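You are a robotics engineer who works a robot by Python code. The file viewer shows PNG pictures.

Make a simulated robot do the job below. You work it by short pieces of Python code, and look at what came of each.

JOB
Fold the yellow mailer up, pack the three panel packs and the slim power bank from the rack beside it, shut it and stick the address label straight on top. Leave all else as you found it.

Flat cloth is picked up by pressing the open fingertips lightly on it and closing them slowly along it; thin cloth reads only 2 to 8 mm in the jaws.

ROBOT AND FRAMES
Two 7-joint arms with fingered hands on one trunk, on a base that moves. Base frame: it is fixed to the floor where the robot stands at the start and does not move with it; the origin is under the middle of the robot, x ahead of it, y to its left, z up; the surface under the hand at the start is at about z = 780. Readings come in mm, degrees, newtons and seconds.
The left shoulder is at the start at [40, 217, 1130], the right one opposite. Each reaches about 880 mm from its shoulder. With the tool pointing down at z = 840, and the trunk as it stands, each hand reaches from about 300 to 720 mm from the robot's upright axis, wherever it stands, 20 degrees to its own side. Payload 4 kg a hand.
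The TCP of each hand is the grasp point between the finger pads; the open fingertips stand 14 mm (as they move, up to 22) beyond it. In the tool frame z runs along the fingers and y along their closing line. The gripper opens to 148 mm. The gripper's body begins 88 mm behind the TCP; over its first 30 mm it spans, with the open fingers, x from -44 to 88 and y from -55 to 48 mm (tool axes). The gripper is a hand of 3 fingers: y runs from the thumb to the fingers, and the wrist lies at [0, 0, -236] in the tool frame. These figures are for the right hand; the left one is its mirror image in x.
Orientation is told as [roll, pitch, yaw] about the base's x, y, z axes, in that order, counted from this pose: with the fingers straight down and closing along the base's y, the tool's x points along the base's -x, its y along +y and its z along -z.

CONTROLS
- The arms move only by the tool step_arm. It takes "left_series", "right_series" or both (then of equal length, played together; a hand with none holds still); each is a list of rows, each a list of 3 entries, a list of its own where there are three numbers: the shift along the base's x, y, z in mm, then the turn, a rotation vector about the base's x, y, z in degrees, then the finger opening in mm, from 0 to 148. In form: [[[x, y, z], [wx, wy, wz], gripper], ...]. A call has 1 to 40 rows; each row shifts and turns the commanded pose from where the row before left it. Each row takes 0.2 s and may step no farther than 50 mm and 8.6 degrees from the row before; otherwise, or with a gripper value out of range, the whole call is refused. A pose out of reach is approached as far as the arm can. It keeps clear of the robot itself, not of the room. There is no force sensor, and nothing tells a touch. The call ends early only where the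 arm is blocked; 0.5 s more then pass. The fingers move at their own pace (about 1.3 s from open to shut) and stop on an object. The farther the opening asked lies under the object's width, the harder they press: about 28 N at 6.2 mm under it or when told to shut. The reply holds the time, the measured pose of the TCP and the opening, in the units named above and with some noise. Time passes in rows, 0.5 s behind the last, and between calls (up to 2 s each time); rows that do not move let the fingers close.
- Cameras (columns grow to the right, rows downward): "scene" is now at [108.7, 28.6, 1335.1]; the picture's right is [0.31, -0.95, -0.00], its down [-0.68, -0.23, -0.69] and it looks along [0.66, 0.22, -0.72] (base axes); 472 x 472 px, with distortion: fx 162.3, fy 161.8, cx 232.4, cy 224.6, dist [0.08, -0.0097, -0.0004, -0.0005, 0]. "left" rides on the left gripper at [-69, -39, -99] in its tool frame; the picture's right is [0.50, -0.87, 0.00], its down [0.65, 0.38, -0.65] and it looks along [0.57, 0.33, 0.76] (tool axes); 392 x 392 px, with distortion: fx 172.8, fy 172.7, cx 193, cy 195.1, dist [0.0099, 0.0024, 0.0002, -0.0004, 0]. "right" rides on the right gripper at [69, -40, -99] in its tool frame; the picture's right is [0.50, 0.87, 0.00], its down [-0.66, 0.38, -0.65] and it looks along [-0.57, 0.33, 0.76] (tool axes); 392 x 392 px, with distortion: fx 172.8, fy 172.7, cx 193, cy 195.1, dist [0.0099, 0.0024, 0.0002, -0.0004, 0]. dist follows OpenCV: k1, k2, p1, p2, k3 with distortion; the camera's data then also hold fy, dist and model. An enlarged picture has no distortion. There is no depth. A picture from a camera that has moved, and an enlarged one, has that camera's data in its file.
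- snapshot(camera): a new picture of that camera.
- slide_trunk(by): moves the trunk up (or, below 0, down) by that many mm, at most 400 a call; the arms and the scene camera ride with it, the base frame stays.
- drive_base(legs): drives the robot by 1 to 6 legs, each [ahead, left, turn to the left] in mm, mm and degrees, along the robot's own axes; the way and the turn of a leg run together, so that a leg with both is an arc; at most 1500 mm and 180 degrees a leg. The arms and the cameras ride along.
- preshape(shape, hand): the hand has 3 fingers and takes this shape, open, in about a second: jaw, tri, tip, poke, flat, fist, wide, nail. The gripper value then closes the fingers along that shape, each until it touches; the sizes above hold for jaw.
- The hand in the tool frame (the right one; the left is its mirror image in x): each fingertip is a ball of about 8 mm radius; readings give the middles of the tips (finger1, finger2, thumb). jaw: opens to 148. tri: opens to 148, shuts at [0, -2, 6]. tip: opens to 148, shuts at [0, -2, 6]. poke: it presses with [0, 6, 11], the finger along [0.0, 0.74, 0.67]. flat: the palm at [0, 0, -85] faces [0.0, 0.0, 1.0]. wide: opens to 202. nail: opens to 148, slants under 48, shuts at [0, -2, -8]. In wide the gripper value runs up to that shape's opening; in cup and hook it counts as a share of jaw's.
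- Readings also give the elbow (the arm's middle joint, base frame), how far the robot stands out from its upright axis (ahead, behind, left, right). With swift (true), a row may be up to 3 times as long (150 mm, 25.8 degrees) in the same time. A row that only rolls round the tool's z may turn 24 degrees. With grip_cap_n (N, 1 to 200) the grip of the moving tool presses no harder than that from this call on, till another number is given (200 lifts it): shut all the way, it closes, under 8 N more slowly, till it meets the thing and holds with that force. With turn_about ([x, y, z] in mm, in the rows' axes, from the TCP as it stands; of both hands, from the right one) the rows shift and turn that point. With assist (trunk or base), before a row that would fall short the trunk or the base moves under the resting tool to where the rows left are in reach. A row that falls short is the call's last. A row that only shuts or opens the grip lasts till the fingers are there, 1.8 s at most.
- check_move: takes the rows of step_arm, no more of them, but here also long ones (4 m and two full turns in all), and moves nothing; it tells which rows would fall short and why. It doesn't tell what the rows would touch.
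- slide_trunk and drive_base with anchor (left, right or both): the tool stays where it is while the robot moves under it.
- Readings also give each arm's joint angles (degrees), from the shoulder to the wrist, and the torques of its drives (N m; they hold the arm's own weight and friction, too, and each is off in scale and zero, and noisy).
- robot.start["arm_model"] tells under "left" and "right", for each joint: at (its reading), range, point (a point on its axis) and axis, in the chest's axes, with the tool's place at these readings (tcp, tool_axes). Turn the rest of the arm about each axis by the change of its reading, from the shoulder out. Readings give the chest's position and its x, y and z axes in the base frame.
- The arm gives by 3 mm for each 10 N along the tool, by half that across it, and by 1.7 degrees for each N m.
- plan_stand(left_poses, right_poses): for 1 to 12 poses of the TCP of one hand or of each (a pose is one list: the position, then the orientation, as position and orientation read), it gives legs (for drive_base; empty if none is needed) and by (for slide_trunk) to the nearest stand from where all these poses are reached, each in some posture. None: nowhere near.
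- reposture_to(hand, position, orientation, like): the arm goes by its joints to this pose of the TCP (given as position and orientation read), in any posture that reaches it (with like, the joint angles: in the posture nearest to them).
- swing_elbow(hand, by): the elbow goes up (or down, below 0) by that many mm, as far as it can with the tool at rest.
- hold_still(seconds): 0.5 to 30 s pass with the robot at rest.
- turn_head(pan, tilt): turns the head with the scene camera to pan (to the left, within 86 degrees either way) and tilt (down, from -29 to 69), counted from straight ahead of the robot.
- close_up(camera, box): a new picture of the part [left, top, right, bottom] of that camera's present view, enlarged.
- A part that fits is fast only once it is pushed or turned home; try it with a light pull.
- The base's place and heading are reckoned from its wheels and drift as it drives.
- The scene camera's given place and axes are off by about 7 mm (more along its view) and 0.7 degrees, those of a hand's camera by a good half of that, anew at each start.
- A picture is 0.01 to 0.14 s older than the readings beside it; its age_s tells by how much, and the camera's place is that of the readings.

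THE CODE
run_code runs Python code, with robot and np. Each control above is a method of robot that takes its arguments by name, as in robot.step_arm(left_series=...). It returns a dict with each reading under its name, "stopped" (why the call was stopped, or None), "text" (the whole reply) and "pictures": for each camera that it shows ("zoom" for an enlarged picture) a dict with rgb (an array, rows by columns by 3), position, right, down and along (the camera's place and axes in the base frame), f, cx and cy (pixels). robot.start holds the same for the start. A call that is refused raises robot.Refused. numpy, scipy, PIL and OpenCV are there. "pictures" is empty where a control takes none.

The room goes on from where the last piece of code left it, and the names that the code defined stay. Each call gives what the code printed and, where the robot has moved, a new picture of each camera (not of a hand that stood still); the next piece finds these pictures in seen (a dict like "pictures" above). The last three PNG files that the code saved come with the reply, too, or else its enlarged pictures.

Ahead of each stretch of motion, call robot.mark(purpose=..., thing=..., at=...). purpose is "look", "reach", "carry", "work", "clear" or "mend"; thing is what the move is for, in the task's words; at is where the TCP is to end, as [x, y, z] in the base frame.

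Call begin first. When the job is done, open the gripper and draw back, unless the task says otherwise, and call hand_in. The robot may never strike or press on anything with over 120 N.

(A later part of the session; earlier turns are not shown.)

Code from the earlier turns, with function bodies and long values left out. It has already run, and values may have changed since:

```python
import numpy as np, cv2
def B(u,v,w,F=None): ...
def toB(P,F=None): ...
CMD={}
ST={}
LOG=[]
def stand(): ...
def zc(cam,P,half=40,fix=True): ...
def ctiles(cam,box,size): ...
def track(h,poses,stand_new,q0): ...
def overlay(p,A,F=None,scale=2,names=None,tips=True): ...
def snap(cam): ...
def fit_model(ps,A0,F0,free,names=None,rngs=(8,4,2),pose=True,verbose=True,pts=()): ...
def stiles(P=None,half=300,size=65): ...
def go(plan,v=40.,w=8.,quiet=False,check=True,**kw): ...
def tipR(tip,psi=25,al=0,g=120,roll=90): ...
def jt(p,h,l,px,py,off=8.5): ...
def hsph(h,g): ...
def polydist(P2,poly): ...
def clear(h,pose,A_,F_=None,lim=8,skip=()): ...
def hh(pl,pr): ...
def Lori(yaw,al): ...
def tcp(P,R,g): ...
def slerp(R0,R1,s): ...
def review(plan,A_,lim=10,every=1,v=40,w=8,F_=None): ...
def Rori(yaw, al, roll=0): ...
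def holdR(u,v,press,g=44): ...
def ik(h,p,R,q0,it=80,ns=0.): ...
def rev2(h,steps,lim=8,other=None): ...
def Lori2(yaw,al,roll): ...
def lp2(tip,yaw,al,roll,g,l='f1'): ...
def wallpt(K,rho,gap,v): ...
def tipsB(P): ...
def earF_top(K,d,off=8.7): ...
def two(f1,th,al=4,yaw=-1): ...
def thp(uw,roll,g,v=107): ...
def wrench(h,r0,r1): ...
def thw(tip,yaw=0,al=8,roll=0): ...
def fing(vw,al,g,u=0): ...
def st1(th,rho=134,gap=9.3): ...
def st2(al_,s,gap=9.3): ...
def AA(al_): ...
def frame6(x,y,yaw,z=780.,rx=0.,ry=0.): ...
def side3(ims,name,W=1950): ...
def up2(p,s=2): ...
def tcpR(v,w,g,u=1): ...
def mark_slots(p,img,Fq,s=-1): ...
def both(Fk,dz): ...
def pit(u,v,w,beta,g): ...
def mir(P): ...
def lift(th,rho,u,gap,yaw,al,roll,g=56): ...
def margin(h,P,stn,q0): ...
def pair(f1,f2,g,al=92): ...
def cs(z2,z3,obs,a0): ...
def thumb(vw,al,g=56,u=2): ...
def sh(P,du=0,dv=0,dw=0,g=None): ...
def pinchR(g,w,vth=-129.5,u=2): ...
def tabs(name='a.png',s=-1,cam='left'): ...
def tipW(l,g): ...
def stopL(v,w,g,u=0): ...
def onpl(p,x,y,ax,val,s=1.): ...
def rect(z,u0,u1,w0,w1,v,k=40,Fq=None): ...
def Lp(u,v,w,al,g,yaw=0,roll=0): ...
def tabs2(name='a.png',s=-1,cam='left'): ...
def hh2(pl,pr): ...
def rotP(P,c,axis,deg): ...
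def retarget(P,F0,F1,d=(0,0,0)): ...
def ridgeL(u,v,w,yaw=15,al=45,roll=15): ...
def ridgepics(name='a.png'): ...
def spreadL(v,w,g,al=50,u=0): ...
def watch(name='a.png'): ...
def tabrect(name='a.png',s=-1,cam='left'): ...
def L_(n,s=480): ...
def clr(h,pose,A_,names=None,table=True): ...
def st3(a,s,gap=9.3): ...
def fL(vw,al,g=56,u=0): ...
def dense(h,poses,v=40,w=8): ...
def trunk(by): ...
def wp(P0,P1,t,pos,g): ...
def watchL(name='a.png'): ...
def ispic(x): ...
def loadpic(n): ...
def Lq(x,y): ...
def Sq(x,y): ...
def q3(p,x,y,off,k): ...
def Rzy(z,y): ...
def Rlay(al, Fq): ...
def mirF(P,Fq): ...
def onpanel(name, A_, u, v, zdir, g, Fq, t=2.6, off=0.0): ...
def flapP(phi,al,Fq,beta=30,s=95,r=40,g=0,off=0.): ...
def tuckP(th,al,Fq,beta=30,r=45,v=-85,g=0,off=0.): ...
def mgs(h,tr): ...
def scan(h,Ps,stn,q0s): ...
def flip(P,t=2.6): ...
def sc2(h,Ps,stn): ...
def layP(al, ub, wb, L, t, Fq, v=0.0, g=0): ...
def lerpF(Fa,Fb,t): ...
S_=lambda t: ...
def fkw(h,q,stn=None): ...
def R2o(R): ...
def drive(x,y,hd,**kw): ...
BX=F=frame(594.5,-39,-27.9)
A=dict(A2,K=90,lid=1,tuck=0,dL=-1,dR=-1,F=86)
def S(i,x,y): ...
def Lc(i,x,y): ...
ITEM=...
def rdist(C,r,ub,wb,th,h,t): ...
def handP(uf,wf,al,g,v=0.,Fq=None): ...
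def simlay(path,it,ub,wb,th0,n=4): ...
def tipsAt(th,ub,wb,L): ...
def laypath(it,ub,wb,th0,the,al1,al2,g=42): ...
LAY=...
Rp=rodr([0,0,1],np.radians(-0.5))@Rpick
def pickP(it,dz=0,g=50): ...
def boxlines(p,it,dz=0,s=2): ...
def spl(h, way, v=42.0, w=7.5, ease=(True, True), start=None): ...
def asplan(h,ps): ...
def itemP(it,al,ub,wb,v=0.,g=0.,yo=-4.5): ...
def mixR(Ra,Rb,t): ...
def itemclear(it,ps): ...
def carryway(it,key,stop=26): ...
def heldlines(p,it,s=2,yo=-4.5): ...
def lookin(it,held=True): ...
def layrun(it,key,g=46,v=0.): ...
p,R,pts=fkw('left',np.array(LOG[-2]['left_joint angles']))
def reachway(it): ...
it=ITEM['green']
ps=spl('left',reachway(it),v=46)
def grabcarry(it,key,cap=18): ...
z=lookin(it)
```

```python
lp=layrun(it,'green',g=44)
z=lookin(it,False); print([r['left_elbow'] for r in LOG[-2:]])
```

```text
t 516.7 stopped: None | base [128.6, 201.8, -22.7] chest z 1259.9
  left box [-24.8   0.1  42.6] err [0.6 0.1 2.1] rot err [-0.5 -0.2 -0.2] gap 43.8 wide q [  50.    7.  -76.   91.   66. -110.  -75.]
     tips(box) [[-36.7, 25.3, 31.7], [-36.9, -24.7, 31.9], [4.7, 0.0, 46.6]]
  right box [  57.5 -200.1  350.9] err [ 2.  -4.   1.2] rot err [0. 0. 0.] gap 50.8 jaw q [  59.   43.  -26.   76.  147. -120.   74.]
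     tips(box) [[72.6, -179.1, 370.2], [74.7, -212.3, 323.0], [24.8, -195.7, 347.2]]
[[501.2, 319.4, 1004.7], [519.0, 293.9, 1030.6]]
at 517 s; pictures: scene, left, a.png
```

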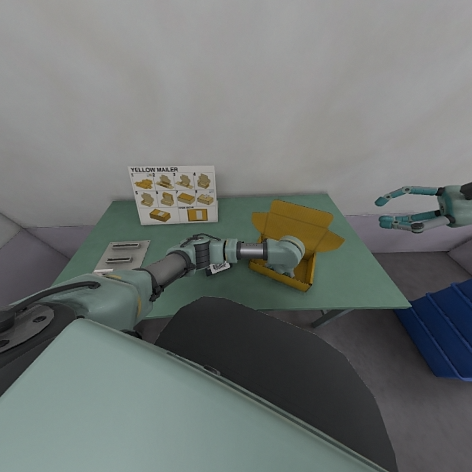

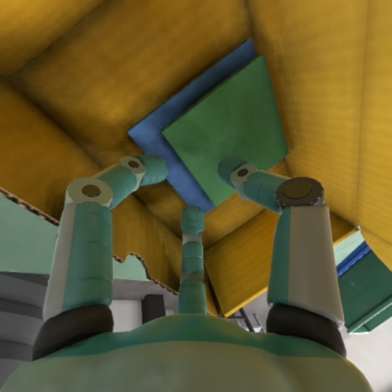

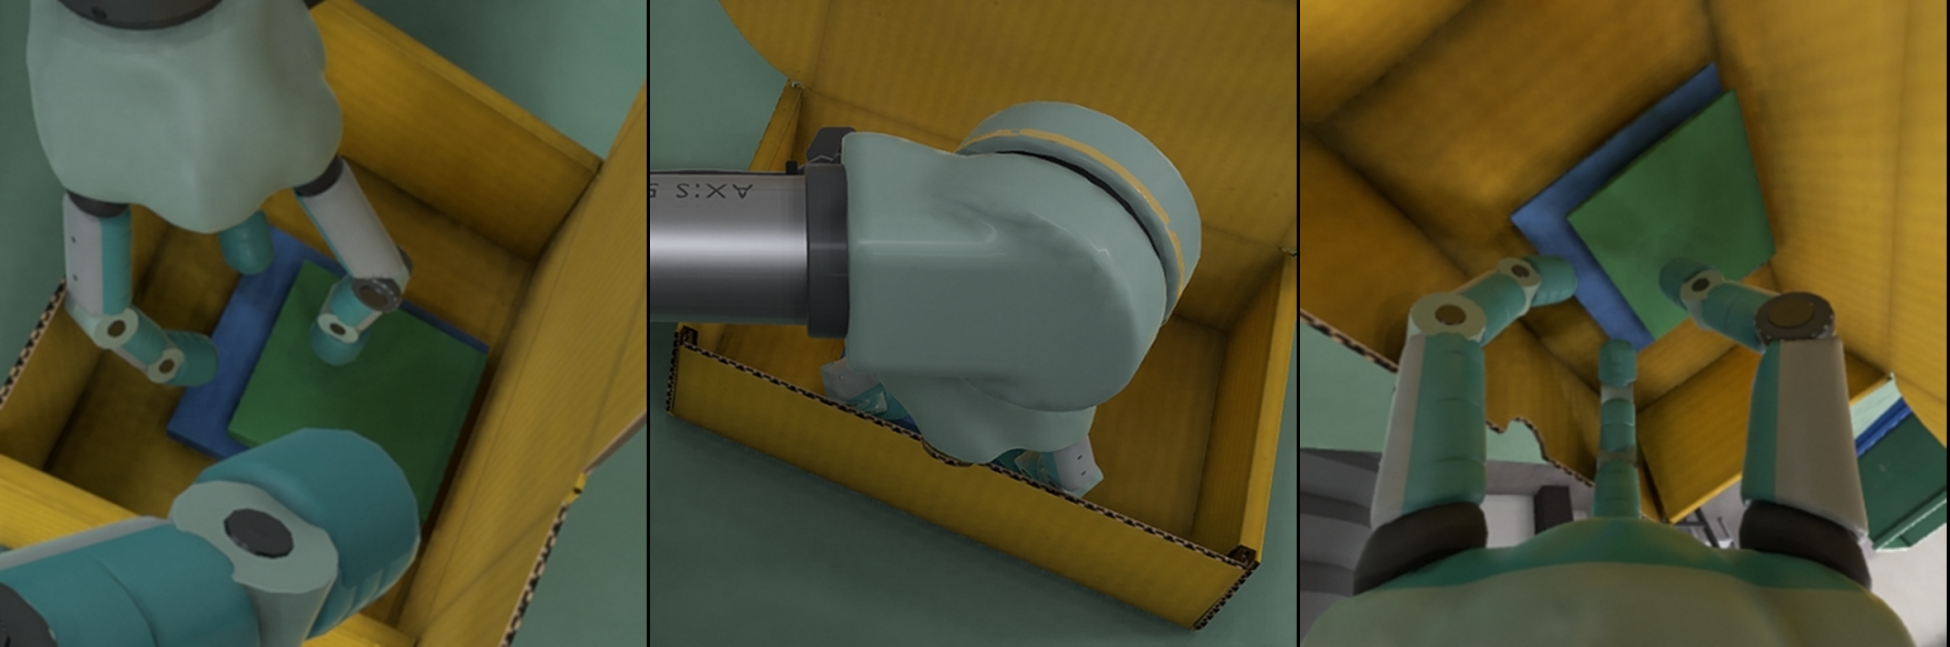

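```python
def reachway(it):
    P0=sh(CMD['left'],0,0,58,46); Pa=(B(-38,45,142),mixR(CMD['left'][1],Rp,0.18),50.); Pb=(np.array([it['x']*0.5+290,330,960.]),mixR(CMD['left'][1],Rp,0.7),50.)
    return [P0,Pa,Pb,(np.array([it['x']-5,610,it['top']+64]),Rp,50.),pickP(it,44),pickP(it,12),pickP(it)]
it=ITEM['white']; it['x']-=0.7
robot.mark(purpose='reach',thing=it['name'],at=pickP(it)[0].tolist())
ps=spl('left',reachway(it),v=46); print(len(ps))
print([clear('left',P,A,BX,15) for P in ps[:8]],[np.round(P[0]).astype(int).tolist() for P in ps[-8:]])
go(asplan('left',ps))
side3([boxlines(snap('left'),it),boxlines(zc('scene',np.array([it['x'],681,850.]),110),it)],'a.png')
```

```text
21
['f2.m/F:8 f1.m/F:8 f1.p/F:11 f2.p/F:11', '', '', '', '', '', '', ''] [[578, 488, 943], [577, 533, 934], [577, 577, 923], [577, 622, 911], [578, 665, 897], [578, 682, 870], [578, 682, 847], [578, 682, 836]]
t 522.0 stopped: None | base [128.6, 201.8, -22.7] chest z 1261.8
  left box [-350.1  630.9   57.7] err [1.7 1.5 1.7] rot err [-0.  -0.1  0.2] gap 50.1 wide q [  30.   97.  -77.   98.  104.  -49. -144.]
     tips(box) [[-377.5, 648.8, 51.9], [-350.7, 597.2, 50.5], [-320.9, 646.0, 51.9]]
  right box [  56.7 -197.2  351.4] err [ 1.2 -1.2  1.7] rot err [0. 0. 0.] gap 50.8 jaw q [  59.   43.  -26.   75.  147. -120.   73.]
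     tips(box) [[71.8, -176.2, 370.7], [73.9, -209.5, 323.5], [24.0, -192.9, 347.7]]
at 522 s; pictures: scene, left, a.png
```

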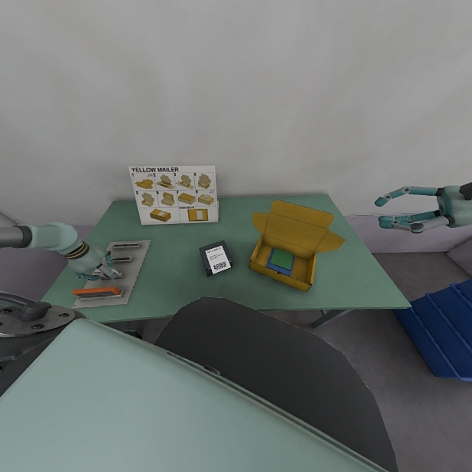

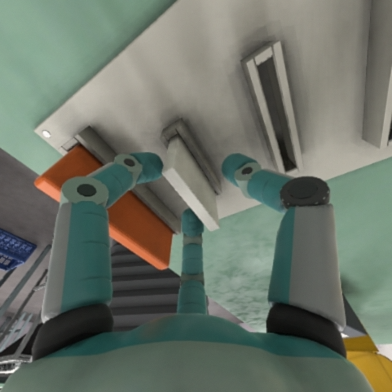

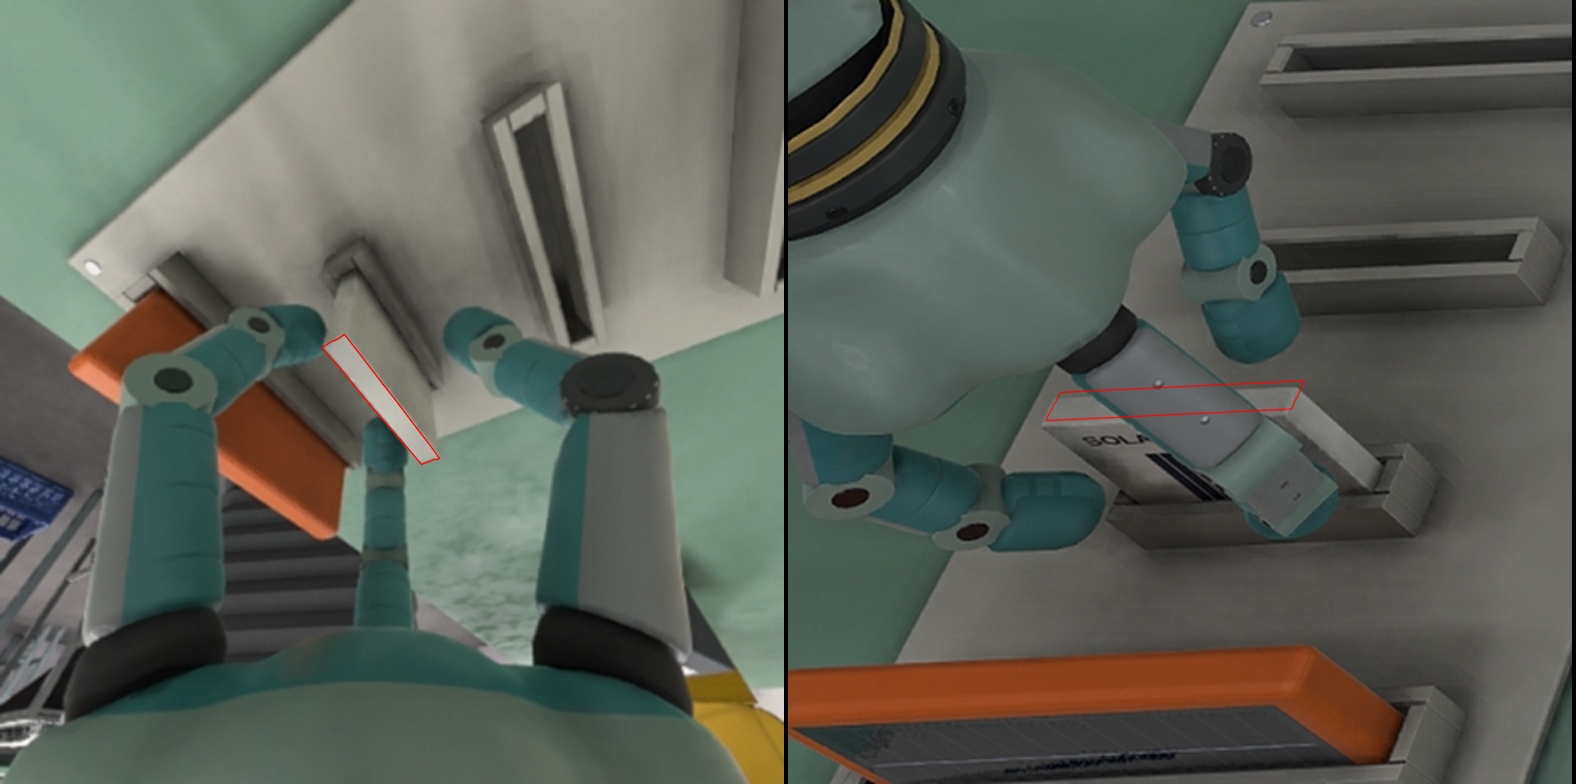

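```python
it['x']-=0.8; LAY['white']=(50,19.5,39,16,58,64)
grabcarry(it,'white')
z=lookin(it)
```

```text
gap 6.9 [[-4.8, 5.3, 4.9], [6.1, 4.6, 4.0], [0.3, -12.6, 5.4]]
26 {'K': 26, 'lid': 27, 'eKL': 34, 'dL': 28, 'oL': 29, 'sL': 29, 'iL': 29, 'disp': 54}
t 530.2 stopped: None | base [128.6, 201.8, -22.7] chest z 1260.5
  left box [ 6.5 -2.4 76.7] err [ 2.1 -2.4  1.3] rot err [-0.2  0.  -0.2] gap 7.6 wide q [  46.    9.  -81.   99.   34. -105.  -70.]
     tips(box) [[6.6, 1.6, 69.1], [6.2, -8.6, 70.6], [20.5, -2.0, 82.5]]
  right box [  56.7 -199.7  350.9] err [ 1.2 -3.6  1.2] rot err [ 0.1  0.  -0. ] gap 50.8 jaw q [  59.   43.  -26.   76.  147. -120.   74.]
     tips(box) [[71.9, -178.7, 370.2], [74.0, -211.9, 323.0], [24.0, -195.4, 347.2]]
[504.0, 312.7, 1007.4]
at 530 s; pictures: scene, left, a.png
```

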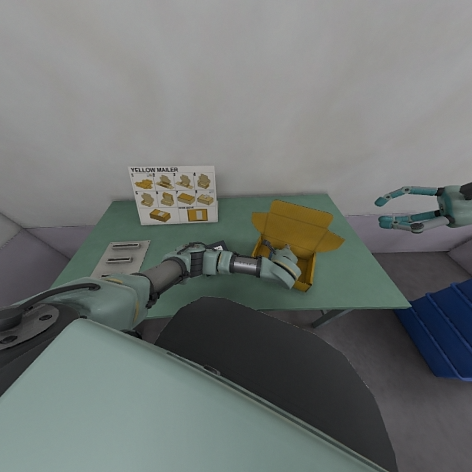

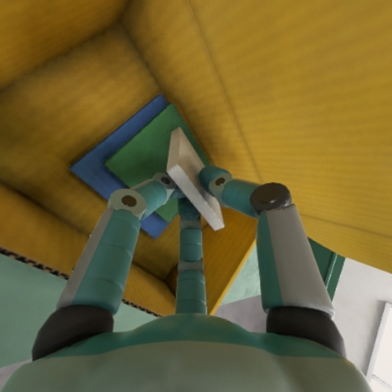

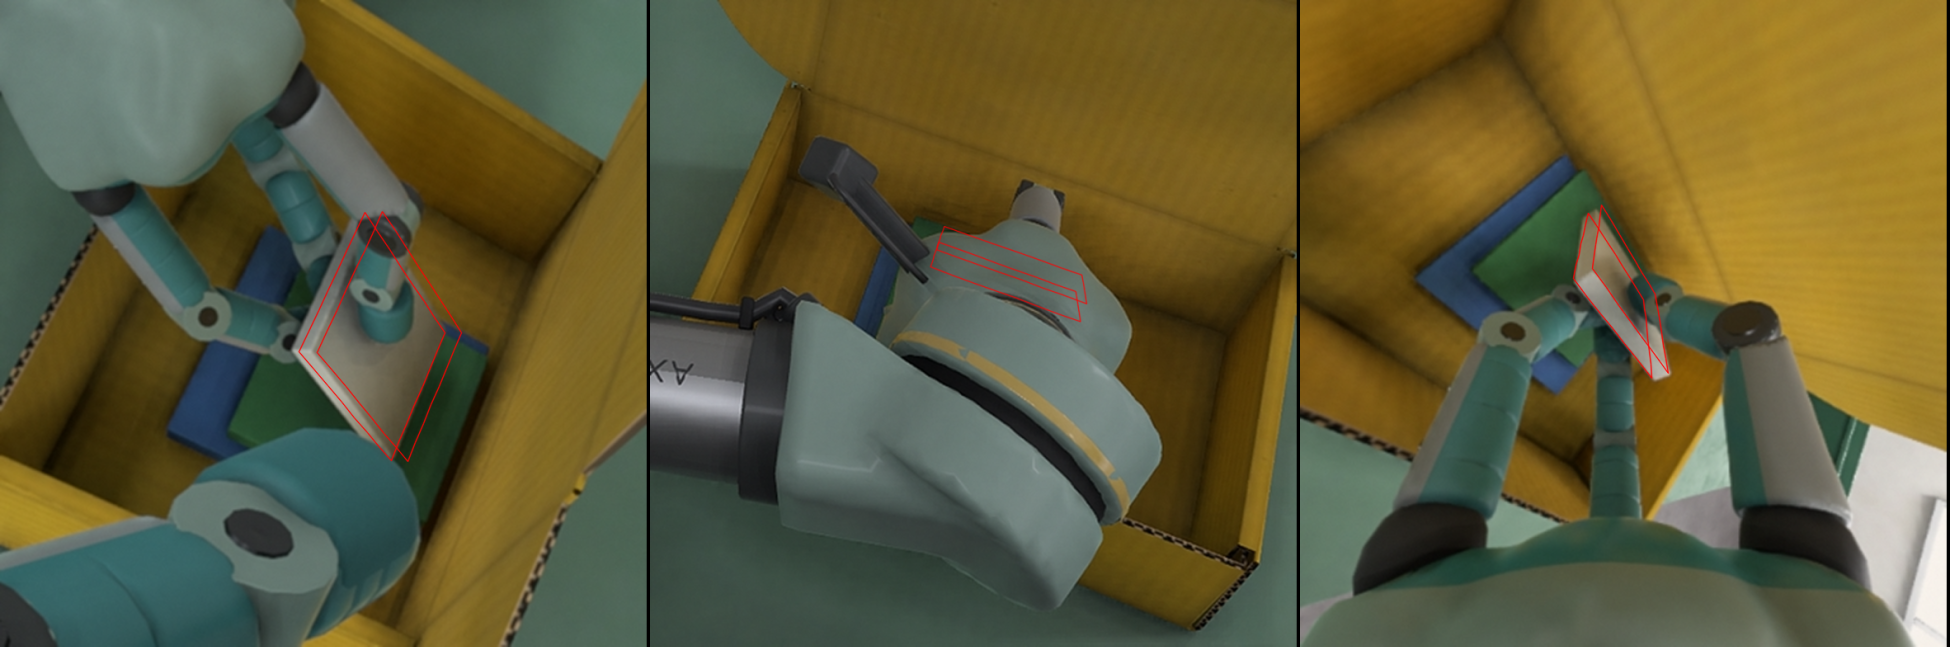

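```python
lp=layrun(it,'white',g=38)
z=lookin(it,False); print([r['left_elbow'] for r in LOG[-2:]])
```

```text
t 535.4 stopped: None | base [128.6, 201.8, -22.7] chest z 1260.5
  left box [-14.8   0.4  46.6] err [0.4 0.4 3.1] rot err [-0.1 -0.3 -0.1] gap 39.2 wide q [  48.    7.  -76.   93.   58. -108.  -75.]
     tips(box) [[-24.8, 23.0, 34.7], [-23.9, -22.1, 35.5], [11.6, 0.8, 52.6]]
  right box [  56.7 -199.6  350.9] err [ 1.2 -3.6  1.2] rot err [ 0.1  0.  -0. ] gap 50.8 jaw q [  59.   43.  -26.   76.  147. -120.   74.]
     tips(box) [[71.8, -178.7, 370.2], [73.9, -211.8, 323.0], [24.0, -195.3, 347.2]]
[[497.0, 317.1, 1004.5], [514.9, 299.1, 1025.2]]
at 535 s; pictures: scene, left, a.png
```

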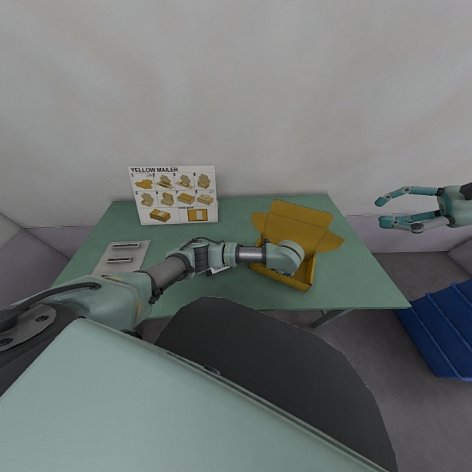

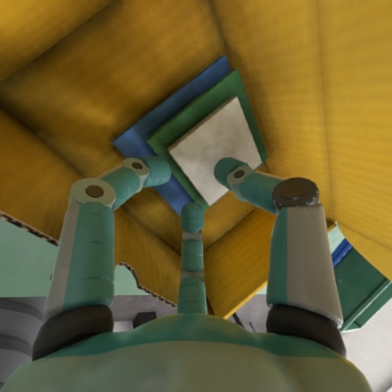

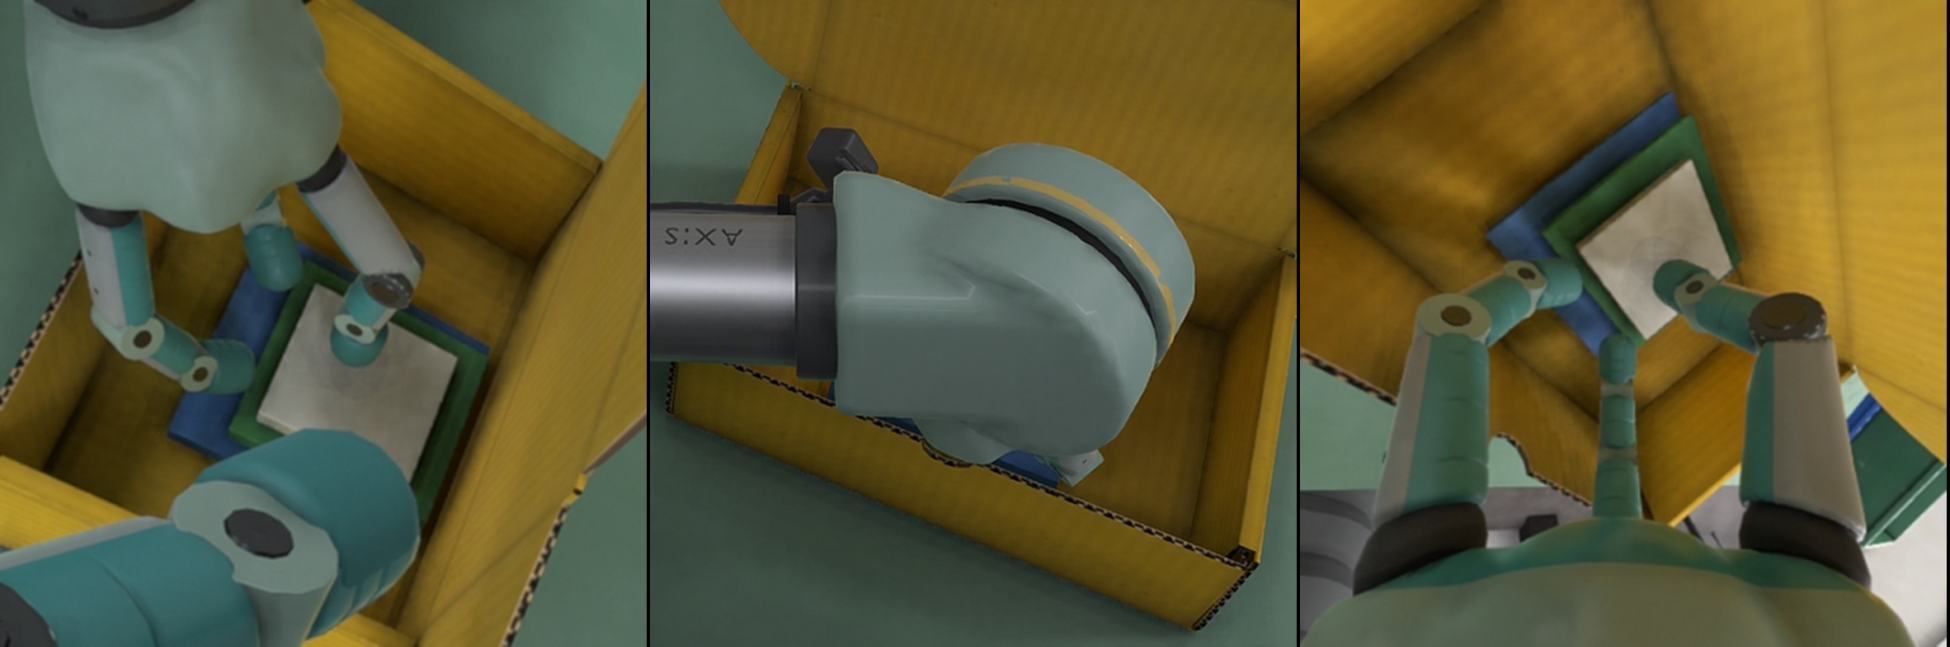

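```python
for x,y in ((258,412),(457,357),(315,285)): print(np.round(onpl(z[0],x,y,2,27.9,647/392),1))
it=ITEM['bank']; it['x']-=1.5
robot.mark(purpose='reach',thing=it['name'],at=pickP(it)[0].tolist())
ps=spl('left',reachway(it),v=46); print(len(ps))
print([clear('left',P,A,BX,15) for P in ps[:8]],[np.round(P[0]).astype(int).tolist() for P in ps[-8:]])
go(asplan('left',ps))
side3([boxlines(snap('left'),it),boxlines(zc('scene',np.array([it['x'],681,850.]),110),it)],'a.png')
```

```text
[-10.8 -36.5  27.9]
[54.  30.3 27.9]
[-11.6  28.3  27.9]
22
['f2.m/F:14 f1.m/F:14', '', '', '', '', '', '', ''] [[512, 499, 940], [505, 542, 931], [501, 584, 920], [501, 626, 908], [502, 668, 894], [502, 682, 868], [502, 682, 846], [502, 682, 835]]
t 541.1 stopped: None | base [128.6, 201.8, -22.7] chest z 1261.3
  left box [-419.3  593.5   57.7] err [-0.3 -0.1  3.1] rot err [-0.1 -0.   0.1] gap 51.3 wide q [  25.  104.  -86.  110.   90.  -35. -137.]
     tips(box) [[-447.3, 610.5, 51.3], [-421.0, 561.1, 52.1], [-390.1, 608.6, 51.6]]
  right box [  55.5 -196.5  351.6] err [ 0.  -0.4  1.9] rot err [ 0.  -0.1 -0.1] gap 50.8 jaw q [  59.   43.  -26.   75.  147. -120.   73.]
     tips(box) [[70.6, -175.5, 370.9], [72.7, -208.8, 323.7], [22.8, -192.1, 347.8]]
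at 541 s; pictures: scene, left, a.png
```

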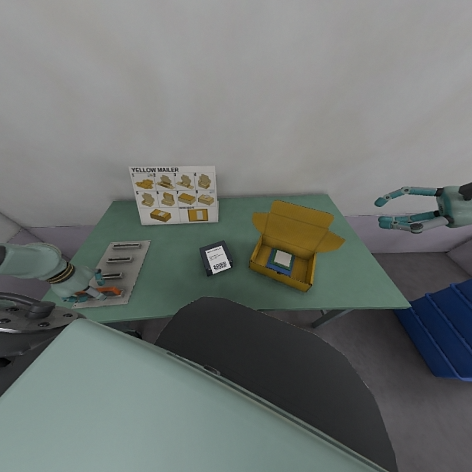

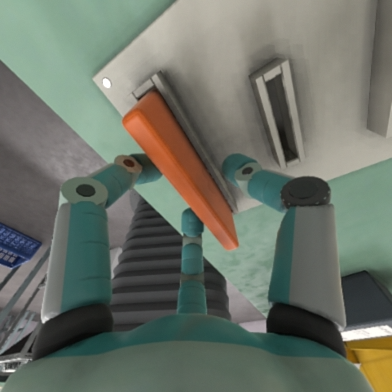

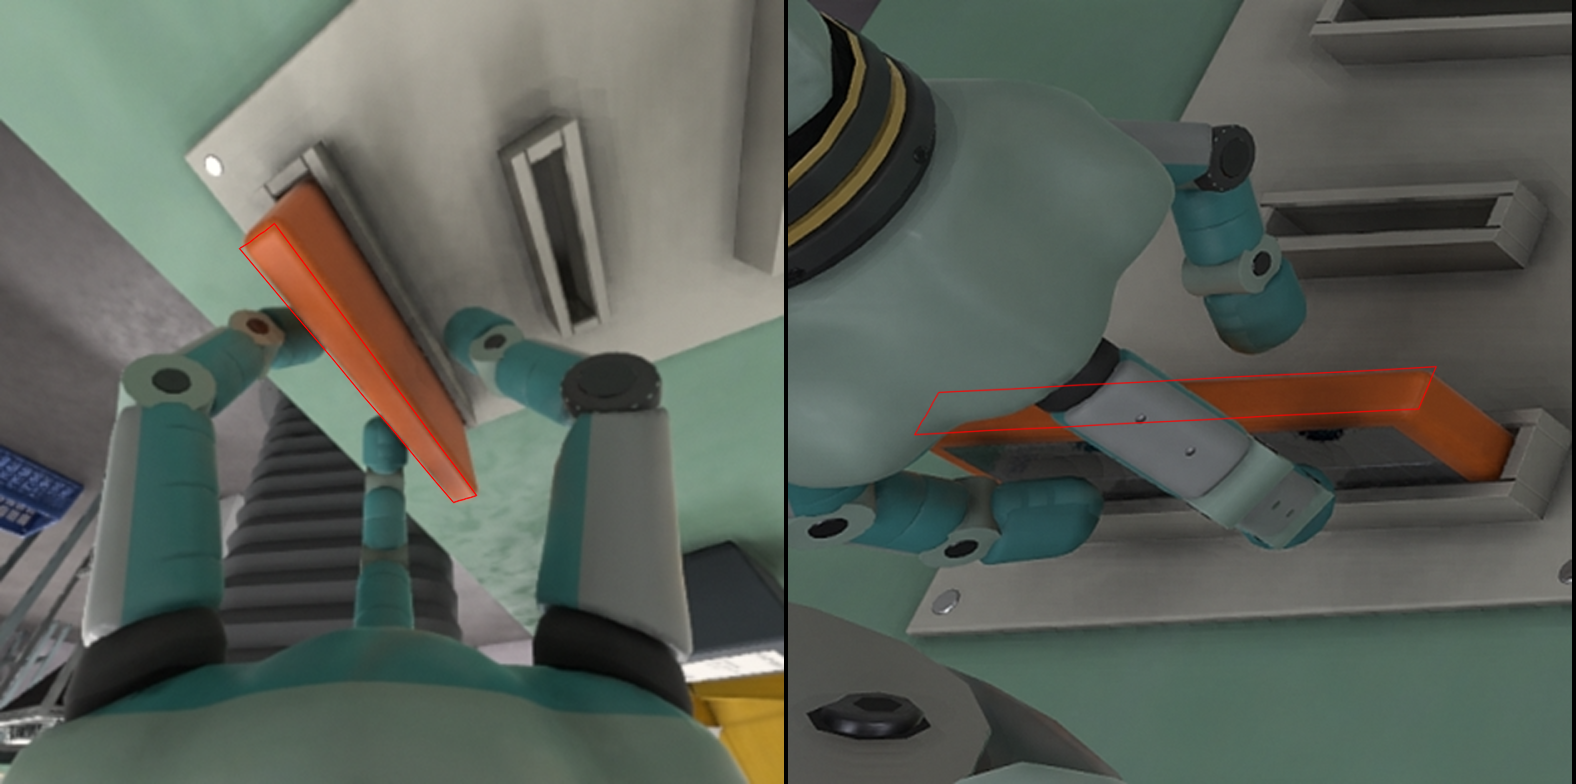

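```python
it['top']-=3.5; it['x']+=0.5; LAY['bank']=(46,26.8,37,16,55,60)
go([{'left':pickP(it,0,50)}],quiet=True)
grabcarry(it,'bank',cap=26)
z=lookin(it)
```

```text
gap 15.4 [[-2.2, 7.7, 5.7], [8.3, 6.8, 1.8], [0.0, -17.2, 5.0]]
27 {'K': 27, 'lid': 24, 'eFL': 50, 'eKL': 24, 'dL': 24, 'oL': 21, 'sL': 18, 'iL': 18, 'eFR': 50, 'eKR': 44, 'dR': 52, 'oR': 47, 'sR': 40, 'iR': 40, 'disp': 52}
Traceback (most recent call last):
  File "code275", line 3, in <module>
    grabcarry(it,'bank',cap=26)
    ~~~~~~~~~^^^^^^^^^^^^^^^^^^
  File "code269", line 8, in grabcarry
    go(asplan('left',ps)); print(ST['left_elbow'])
    ~~^^^^^^^^^^^^^^^^^^^
  File "code66", line 6, in go
    if 'every row is in reach' not in t: raise RuntimeError('not moved: '+short(t))
                                         ^^^^^^^^^^^^^^^^^^^^^^^^^^^^^^^^^^^^^^^^^^
RuntimeError: not moved: left hand would fall short: row 9, 10, 11, 12, 13, 14, 15 (row 9: joint 4 at its end (1 is at the shoulder); short by 4.0 mm and 0.0 degrees; another posture of the arm reaches the last pose; with assist the robot looks for a place from which the rows are in reach)
at 544 s; pictures: scene, left
```

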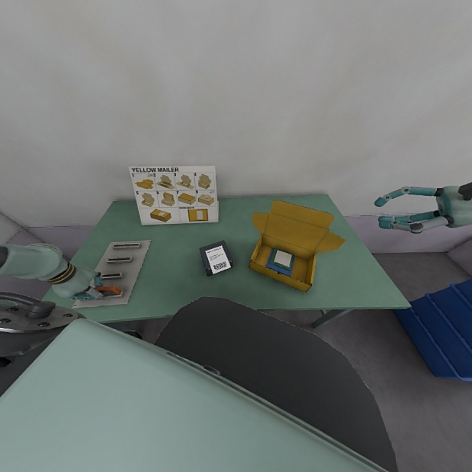

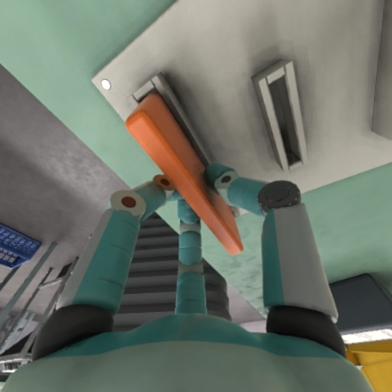

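```python
it['t']=13.
way=carryway(it,'bank',stop=20); way[0]=(np.array([560,575,way[0][0][2]-8]),way[0][1],0.); way[1]=(np.array([610,345,way[1][0][2]]),way[1][1],0.)
up=[pickP(it,z,0) for z in (5,13,25,42)]
ps=up+spl('left',way,v=42,start=up[-1]); print(len(ps),itemclear(it,ps))
go(asplan('left',ps)); print(ST['left_elbow'])
z=lookin(it)
```

```text
27 {'K': 26, 'lid': 22, 'eFL': 50, 'eKL': 23, 'dL': 22, 'oL': 20, 'sL': 18, 'iL': 18, 'eFR': 50, 'eKR': 43, 'dR': 51, 'oR': 46, 'sR': 40, 'iR': 39, 'disp': 52}
t 551.0 stopped: None | base [128.6, 201.8, -22.7] chest z 1259.9
  left box [ 4.3  0.5 82. ] err [2.1 0.5 0.3] rot err [-0.1 -0.2 -0.3] gap 14.9 wide q [  44.    9.  -80.  101.   32. -106.  -70.]
     tips(box) [[3.4, 2.6, 72.5], [1.2, -6.5, 75.8], [19.5, 0.4, 91.5]]
  right box [  55.8 -199.2  350.7] err [ 0.3 -3.1  1. ] rot err [0.1 0.1 0.1] gap 50.8 jaw q [  59.   43.  -26.   76.  147. -120.   74.]
     tips(box) [[70.9, -178.2, 370.0], [73.0, -211.4, 322.8], [23.1, -194.9, 347.0]]
[501.7, 317.3, 1004.3]
at 551 s; pictures: scene, left, a.png
```

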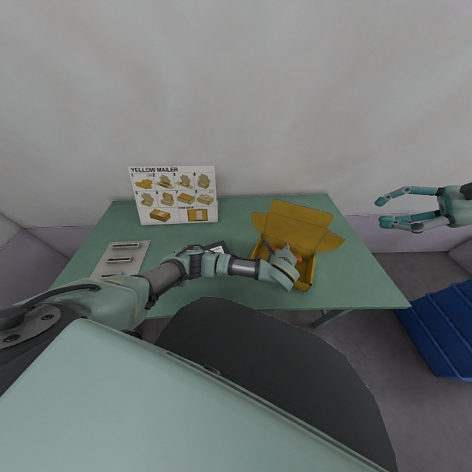

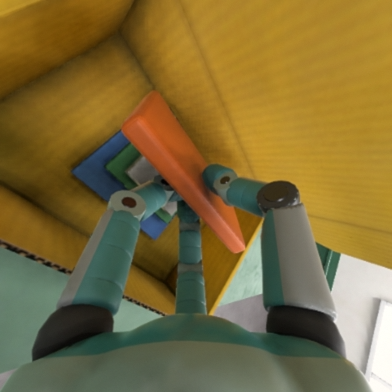

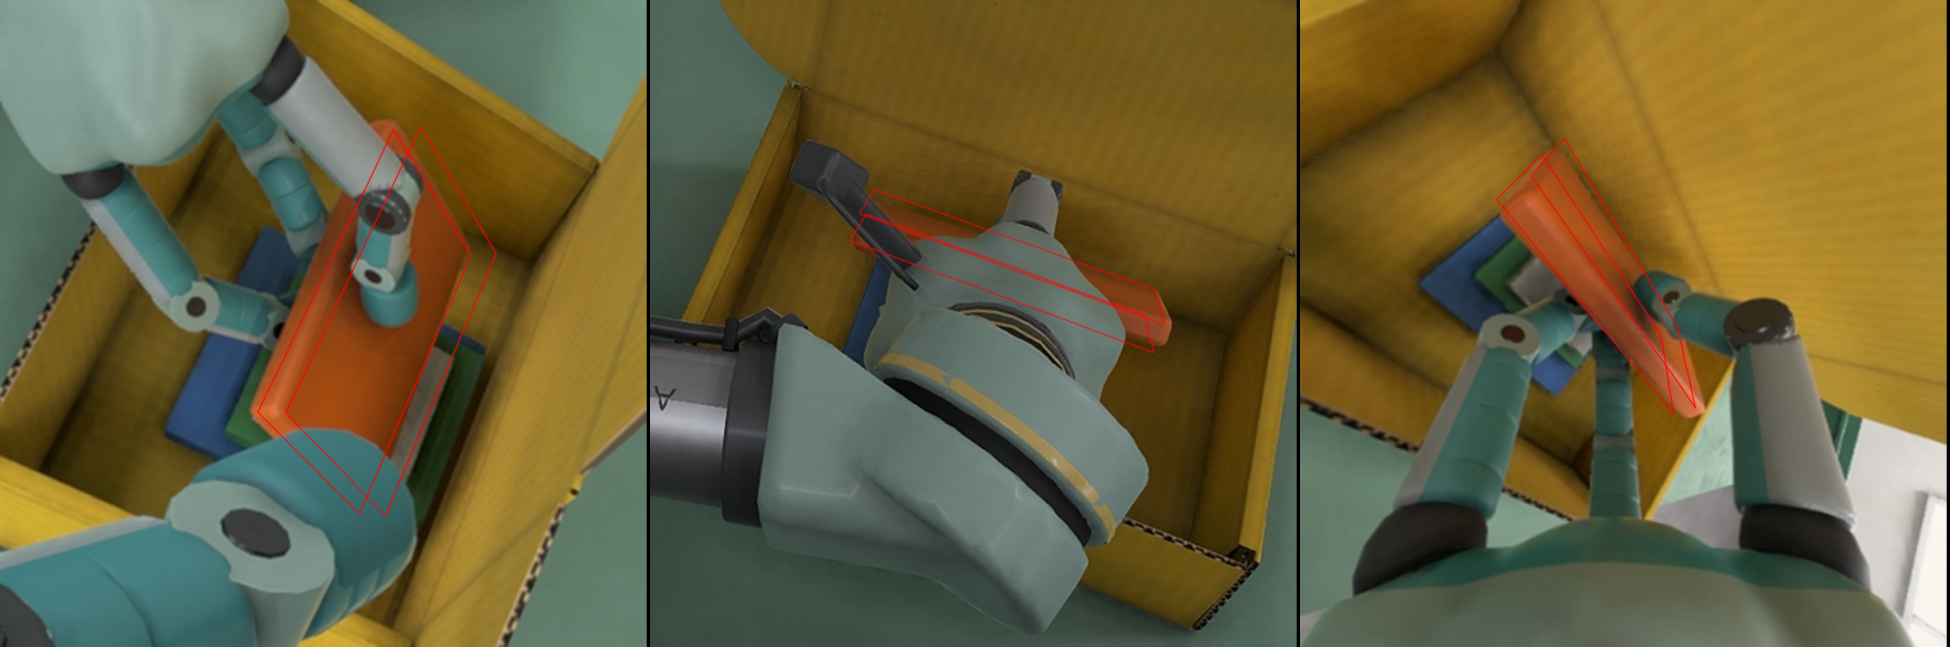

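```python
LAY['bank']=(46,29.3,37,15,54,59)
lp=layrun(it,'bank',g=48,v=-2.)
z=lookin(it,False); print([r['left_elbow'] for r in LOG[-2:]])
```

```text
t 555.5 stopped: None | base [128.6, 201.8, -22.7] chest z 1259.9
  left box [-15.6  -2.3  55.8] err [ 0.7 -0.3  2.1] rot err [-0.2 -0.1  0. ] gap 47.7 wide q [  45.    7.  -74.   96.   52. -110.  -74.]
     tips(box) [[-26.2, 25.7, 41.7], [-25.7, -29.3, 42.7], [14.3, -2.2, 67.1]]
  right box [  55.5 -199.3  350.8] err [ 0.  -3.3  1.1] rot err [ 0.1  0.  -0. ] gap 50.8 jaw q [  59.   43.  -26.   76.  147. -120.   74.]
     tips(box) [[70.6, -178.4, 370.1], [72.8, -211.5, 322.9], [22.8, -195.0, 347.1]]
[[494.1, 320.7, 999.0], [501.9, 302.4, 1011.0]]
at 556 s; pictures: scene, left, a.png
```

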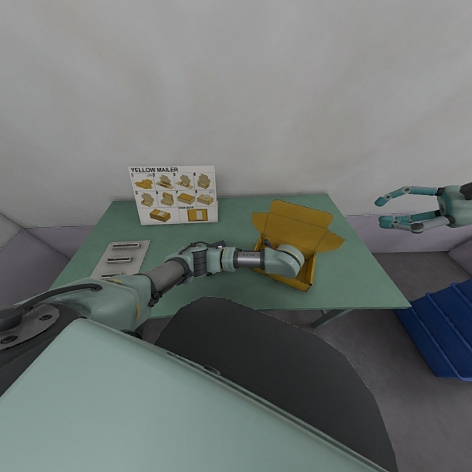

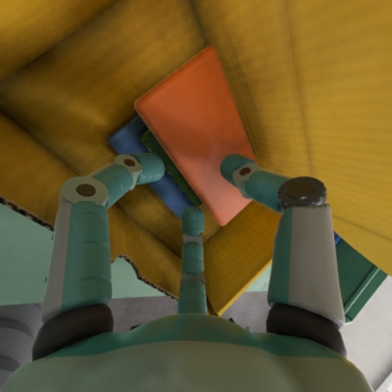

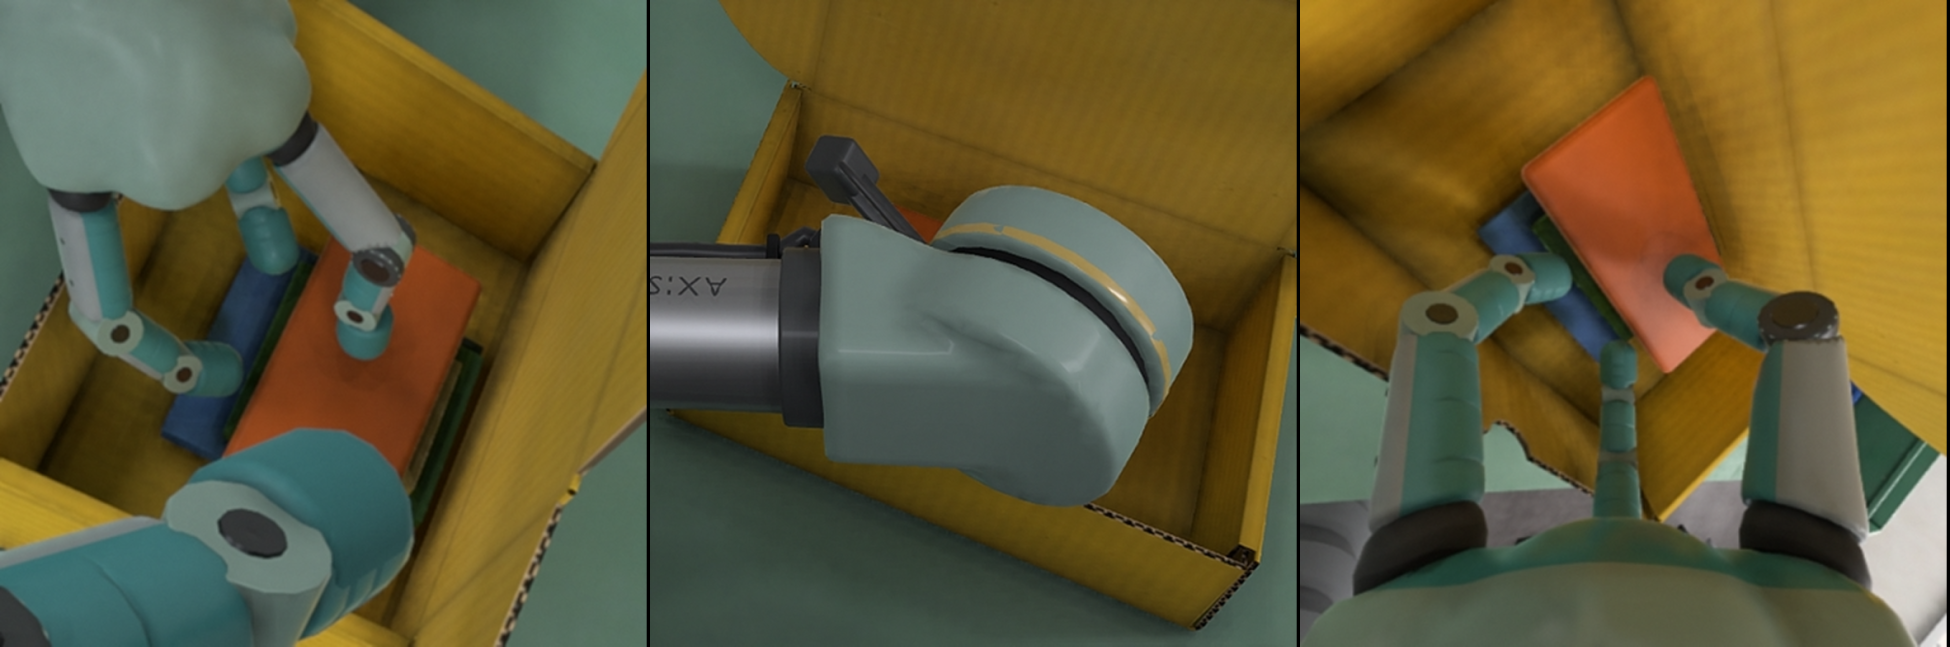

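```python
ts=stiles(B(20,0,100),300); tr_=ctiles('right',[70,0,280,210],70)
A2,F2=fit_model([ts,tr_],A,BX,['F','lid','tuck','dL','dR'],names=['F','K','lid','tuck','dL','dR','oL','oR','base'],rngs=(6,3,2))
BX=F=F2; A=dict(A2,sL=90,iL=90,sR=90,iR=90)
def along(P,d,g=None): return (P[0]+P[1][:,2]*d,P[1],P[2] if g is None else float(g))
TK=lambda th,g=0,off=0.,al=0.: tuckP(th,al,BX,35,45,-78,g,off)
def FP(h,phi,al,g=0,off=0.,beta=35,s=84,r=42):
    P=flip(flapP(phi,al,BX,beta,s,r,g)); P=(P[0]+P[1][:,1]*off,P[1],P[2]); return P if h=='right' else mirF(P,BX)
Lpre=along(FP('left',0,0,50,5),-85)
print('tuck'); rev2('right',[(along(TK(0,46,4),-60),{}),(TK(0,46,4),{})]+[(TK(t),{'tuck':t,'lid':0}) for t in range(0,101,20)]+[(sh(TK(100,46),0,-55,0),{'tuck':63})],other=Lpre,lim=12)
print('right flap')
seq=[(sh(TK(100,46),0,-55,0),{'tuck':63}),(along(FP('right',0,0,50,5),-75),{'tuck':63}),(FP('right',0,0,50,5),{'tuck':63})]+[(FP('right',p,0),{'tuck':63,'dR':p,'lid':0}) for p in range(0,101,20)]+[(FP('right',95,a),{'tuck':63,'dR':95,'lid':a}) for a in (8,16,24)]
tr=track('right',dense('right',[TK(0)]+[TK(t) for t in range(10,101,10)]+[s[0] for s in seq]),stand(),ST['right_joint angles'])
print(all(t[0] for t in tr),mgs('right',tr),[np.round(t[1]).astype(int).tolist() for t in tr[10::5]])
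for P,d in seq: print(np.round(toB(P[0])),d,clear('right',P,dict(A,**d),BX,14),'| open',clear('right',(P[0],P[1],40.),dict(A,**d),BX,5))
```

```text
fit {'F': 86.9, 'lid': 0.9, 'tuck': -2.1, 'dL': -3.3, 'dR': -1.5} [595.5 -38.7 780. ] -27.9 n {'F': 14, 'tuck': 37, 'dL': 18, 'dR': 22, 'oL': 12, 'oR': 16, 'base': 3} med 0.3
tuck
   [84, -132, 309]  [59, 34, -29, 70, 135, -112, 67] hh 318 {} 
   [84, -83, 274]  [56, 29, -31, 72, 128, -105, 64] hh 262 {} 
   [80, -83, 274]  [56, 31, -32, 73, 129, -103, 64] hh 268 {'tuck': 0, 'lid': 0} th.tip/tuck:-4 f1.tip/tuck:-2 f2.tip/tuck:-2 f1.d/tuck:0 f2.d/tuck:0 th.d/tuck:1 f2.m/tuck:7
   [63, -83, 272]  [45, 34, -26, 92, 114, -90, 52] hh 267 {'tuck': 20, 'lid': 0} th.tip/tuck:-4 f1.tip/tuck:-2 f2.tip/tuck:-2 f1.d/tuck:0 f2.d/tuck:0 th.d/tuck:1 f2.m/tuck:7
   [48, -83, 265]  [33, 34, -19, 105, 101, -77, 36] hh 266 {'tuck': 40, 'lid': 0} th.tip/tuck:-4 f1.tip/tuck:-2 f2.tip/tuck:-2 f1.d/tuck:0 f2.d/tuck:0 th.d/tuck:1 f2.m/tuck:7
   [36, -83, 253]  [21, 31, -13, 110, 91, -65, 13] hh 265 {'tuck': 60, 'lid': 0} th.tip/tuck:-4 f2.tip/tuck:-2 f1.tip/tuck:-2 f2.d/tuck:0 f1.d/tuck:0 th.d/tuck:1 f2.m/tuck:7
   [30, -83, 237]  [12, 26, -8, 109, 94, -53, -22] hh 264 {'tuck': 80, 'lid': 0} th.tip/tuck:-4 f1.tip/tuck:-2 f2.tip/tuck:-2 f1.d/tuck:0 f2.d/tuck:0 th.d/tuck:1 f2.m/tuck:7
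   [29, -83, 220]  [8, 18, -3, 100, 113, -52, -66] hh 264 {'tuck': 100, 'lid': 0} th.tip/tuck:-4 f2.tip/tuck:-2 f1.tip/tuck:-2 f2.d/tuck:0 f1.d/tuck:0 th.d/tuck:1 f2.m/tuck:7
   [29, -138, 220]  [7, 22, 2, 97, 122, -58, -67] hh 310 {'tuck': 63} 
right flap
True 19.919812297375316 [[39, 39, -28, 102, 104, -73, 39], [24, 38, -22, 110, 90, -53, 12], [13, 33, -18, 107, 99, -36, -36], [7, 24, 1, 97, 123, -56, -69], [24, 26, 4, 76, 136, -98, -88], [40, 31, -4, 62, 137, -121, -109], [43, 26, -12, 63, 123, -117, -128], [25, 31, -10, 95, 99, -88, -108], [15, 29, -19, 120, 52, -79, -59], [16, 9, -28, 121, 16, -105, -22], [7, 19, -45, 115, -29, -77, 0]]
[  29. -138.  220.] {'tuck': 63}  | open 
[  69. -219.  207.] {'tuck': 63}  | open 
[  69. -157.  164.] {'tuck': 63}  | open 
[  74. -157.  164.] {'tuck': 63, 'dR': 0, 'lid': 0} th.tip/dR:-4 f1.tip/dR:-2 f2.tip/dR:-2 f2.d/dR:0 f1.d/dR:0 th.d/dR:1 f2.m/dR:7 | open 
[  58. -153.  164.] {'tuck': 63, 'dR': 20, 'lid': 0} th.tip/dR:-4 f1.tip/dR:-2 f2.tip/dR:-2 f1.d/dR:0 f2.d/dR:0 th.d/dR:1 f2.m/dR:7 | open 
[  44. -144.  164.] {'tuck': 63, 'dR': 40, 'lid': 0} th.tip/dR:-4 f1.tip/dR:-2 f2.tip/dR:-2 f1.d/dR:0 f2.d/dR:0 th.d/dR:1 f2.m/dR:7 | open 
[  35. -131.  164.] {'tuck': 63, 'dR': 60, 'lid': 0} th.tip/dR:-4 f1.tip/dR:-2 f2.tip/dR:-2 f1.d/dR:0 f2.d/dR:0 th.d/dR:1 f2.m/dR:7 | open 
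[  30. -115.  164.] {'tuck': 63, 'dR': 80, 'lid': 0} th.tip/dR:-4 f1.tip/dR:-2 f2.tip/dR:-2 f1.d/dR:0 f2.d/dR:0 th.d/dR:1 f2.m/dR:7 | open 
[ 31. -99. 164.] {'tuck': 63, 'dR': 100, 'lid': 0} th.tip/dR:-4 f1.tip/dR:-2 f2.tip/dR:-2 f1.d/dR:0 f2.d/dR:0 th.d/dR:1 f2.m/dR:7 | open 
[  19. -103.  156.] {'tuck': 63, 'dR': 95, 'lid': 8} th.tip/dR:-4 f2.tip/dR:-2 f1.tip/dR:-2 f1.d/dR:0 f2.d/dR:0 th.d/dR:1 f2.m/dR:7 | open 
[   8. -103.  147.] {'tuck': 63, 'dR': 95, 'lid': 16} th.tip/dR:-4 f1.tip/dR:-2 f2.tip/dR:-2 f2.d/dR:0 f1.d/dR:0 th.d/dR:1 f2.m/dR:7 | open 
[  -1. -103.  137.] {'tuck': 63, 'dR': 95, 'lid': 24} th.tip/dR:-4 f2.tip/dR:-2 f1.tip/dR:-2 f2.d/dR:0 f1.d/dR:0 th.d/dR:1 f2.m/dR:7 | open
at 556 s; pictures: 3478_zoom.png, 3479_zoom.png, 3480_zoom.png
```

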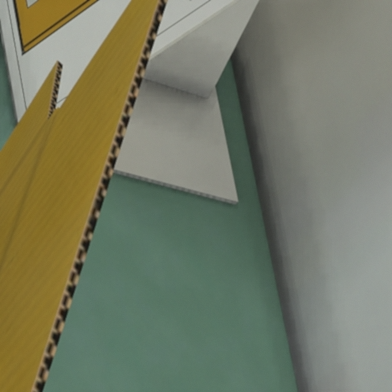

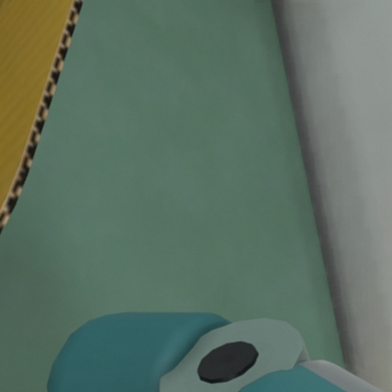

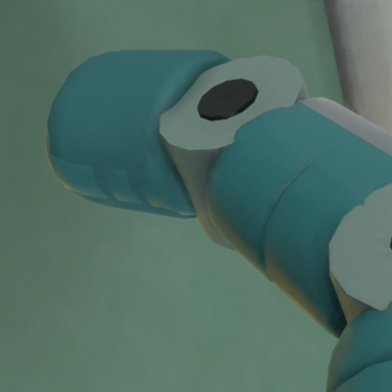

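```python
def both(pl,pr,align='end'):
    n=max(len(pl),len(pr)); f=lambda ps,h:([tuple(CMD[h])]*(n-len(ps))+list(ps) if align=='end' else list(ps)+[ps[-1]]*(n-len(ps)))
    return [{'left':a,'right':b,'v':49.5,'w':8.55} for a,b in zip(f(pl,'left'),f(pr,'right'))]
Rl0=CMD['left'][1]
pl=spl('left',[sh(CMD['left'],-6,0,62,48),(B(-25,130,180),mixR(Rl0,Lpre[1],0.4),50.),(B(25,232,215),mixR(Rl0,Lpre[1],0.88),50.),Lpre],v=36,w=7)
pr=spl('right',[along(TK(0,46,4),-62),TK(0,46,4)],v=24,w=5)
print(len(pl),len(pr),[clear('left',P,A,BX,22) for P in pl],[clear('right',P,A,BX,10) for P in pr])
robot.mark(purpose='reach',thing='tuck and dust flaps of the mailer',at=pr[-1][0].tolist())
go(both(pl,pr))
side3([overlay(snap('right'),A,BX,2,names=['tuck','dR','lid']),overlay(snap('left'),A,BX,2,names=['tuck','dL','lid']),up2(zc('scene',B(30,0,150),280))],'a.png')
```

```text
15 9 ['f2.m/F:8 f1.m/F:8 f2.p/F:11 f1.p/F:11', 'f2.m/F:22 f1.m/F:22', '', '', '', '', '', '', '', '', '', '', '', '', ''] ['', '', '', '', '', '', '', '', '']
t 559.8 stopped: None | base [128.6, 201.8, -22.7] chest z 1261.6
  left box [ 70.5 226.7 212.1] err [ 1.8 -0.2 -0.2] rot err [0.1 0.2 0.1] gap 49.6 wide q [  62.   26.  -36.   45.  138. -117. -137.]
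     tips(box) [[54.1, 237.5, 185.5], [52.9, 205.5, 233.0], [103.5, 222.1, 209.1]]
  right box [ 83.9 -84.5 275.2] err [-0.  -1.6  1. ] rot err [-0.2 -0.1  0. ] gap 45.6 jaw q [  54.   28.  -25.   74.  127. -110.   68.]
     tips(box) [[99.4, -63.9, 293.9], [98.9, -95.5, 249.6], [52.2, -79.5, 271.7]]
at 560 s; pictures: scene, right, left, a.png
```

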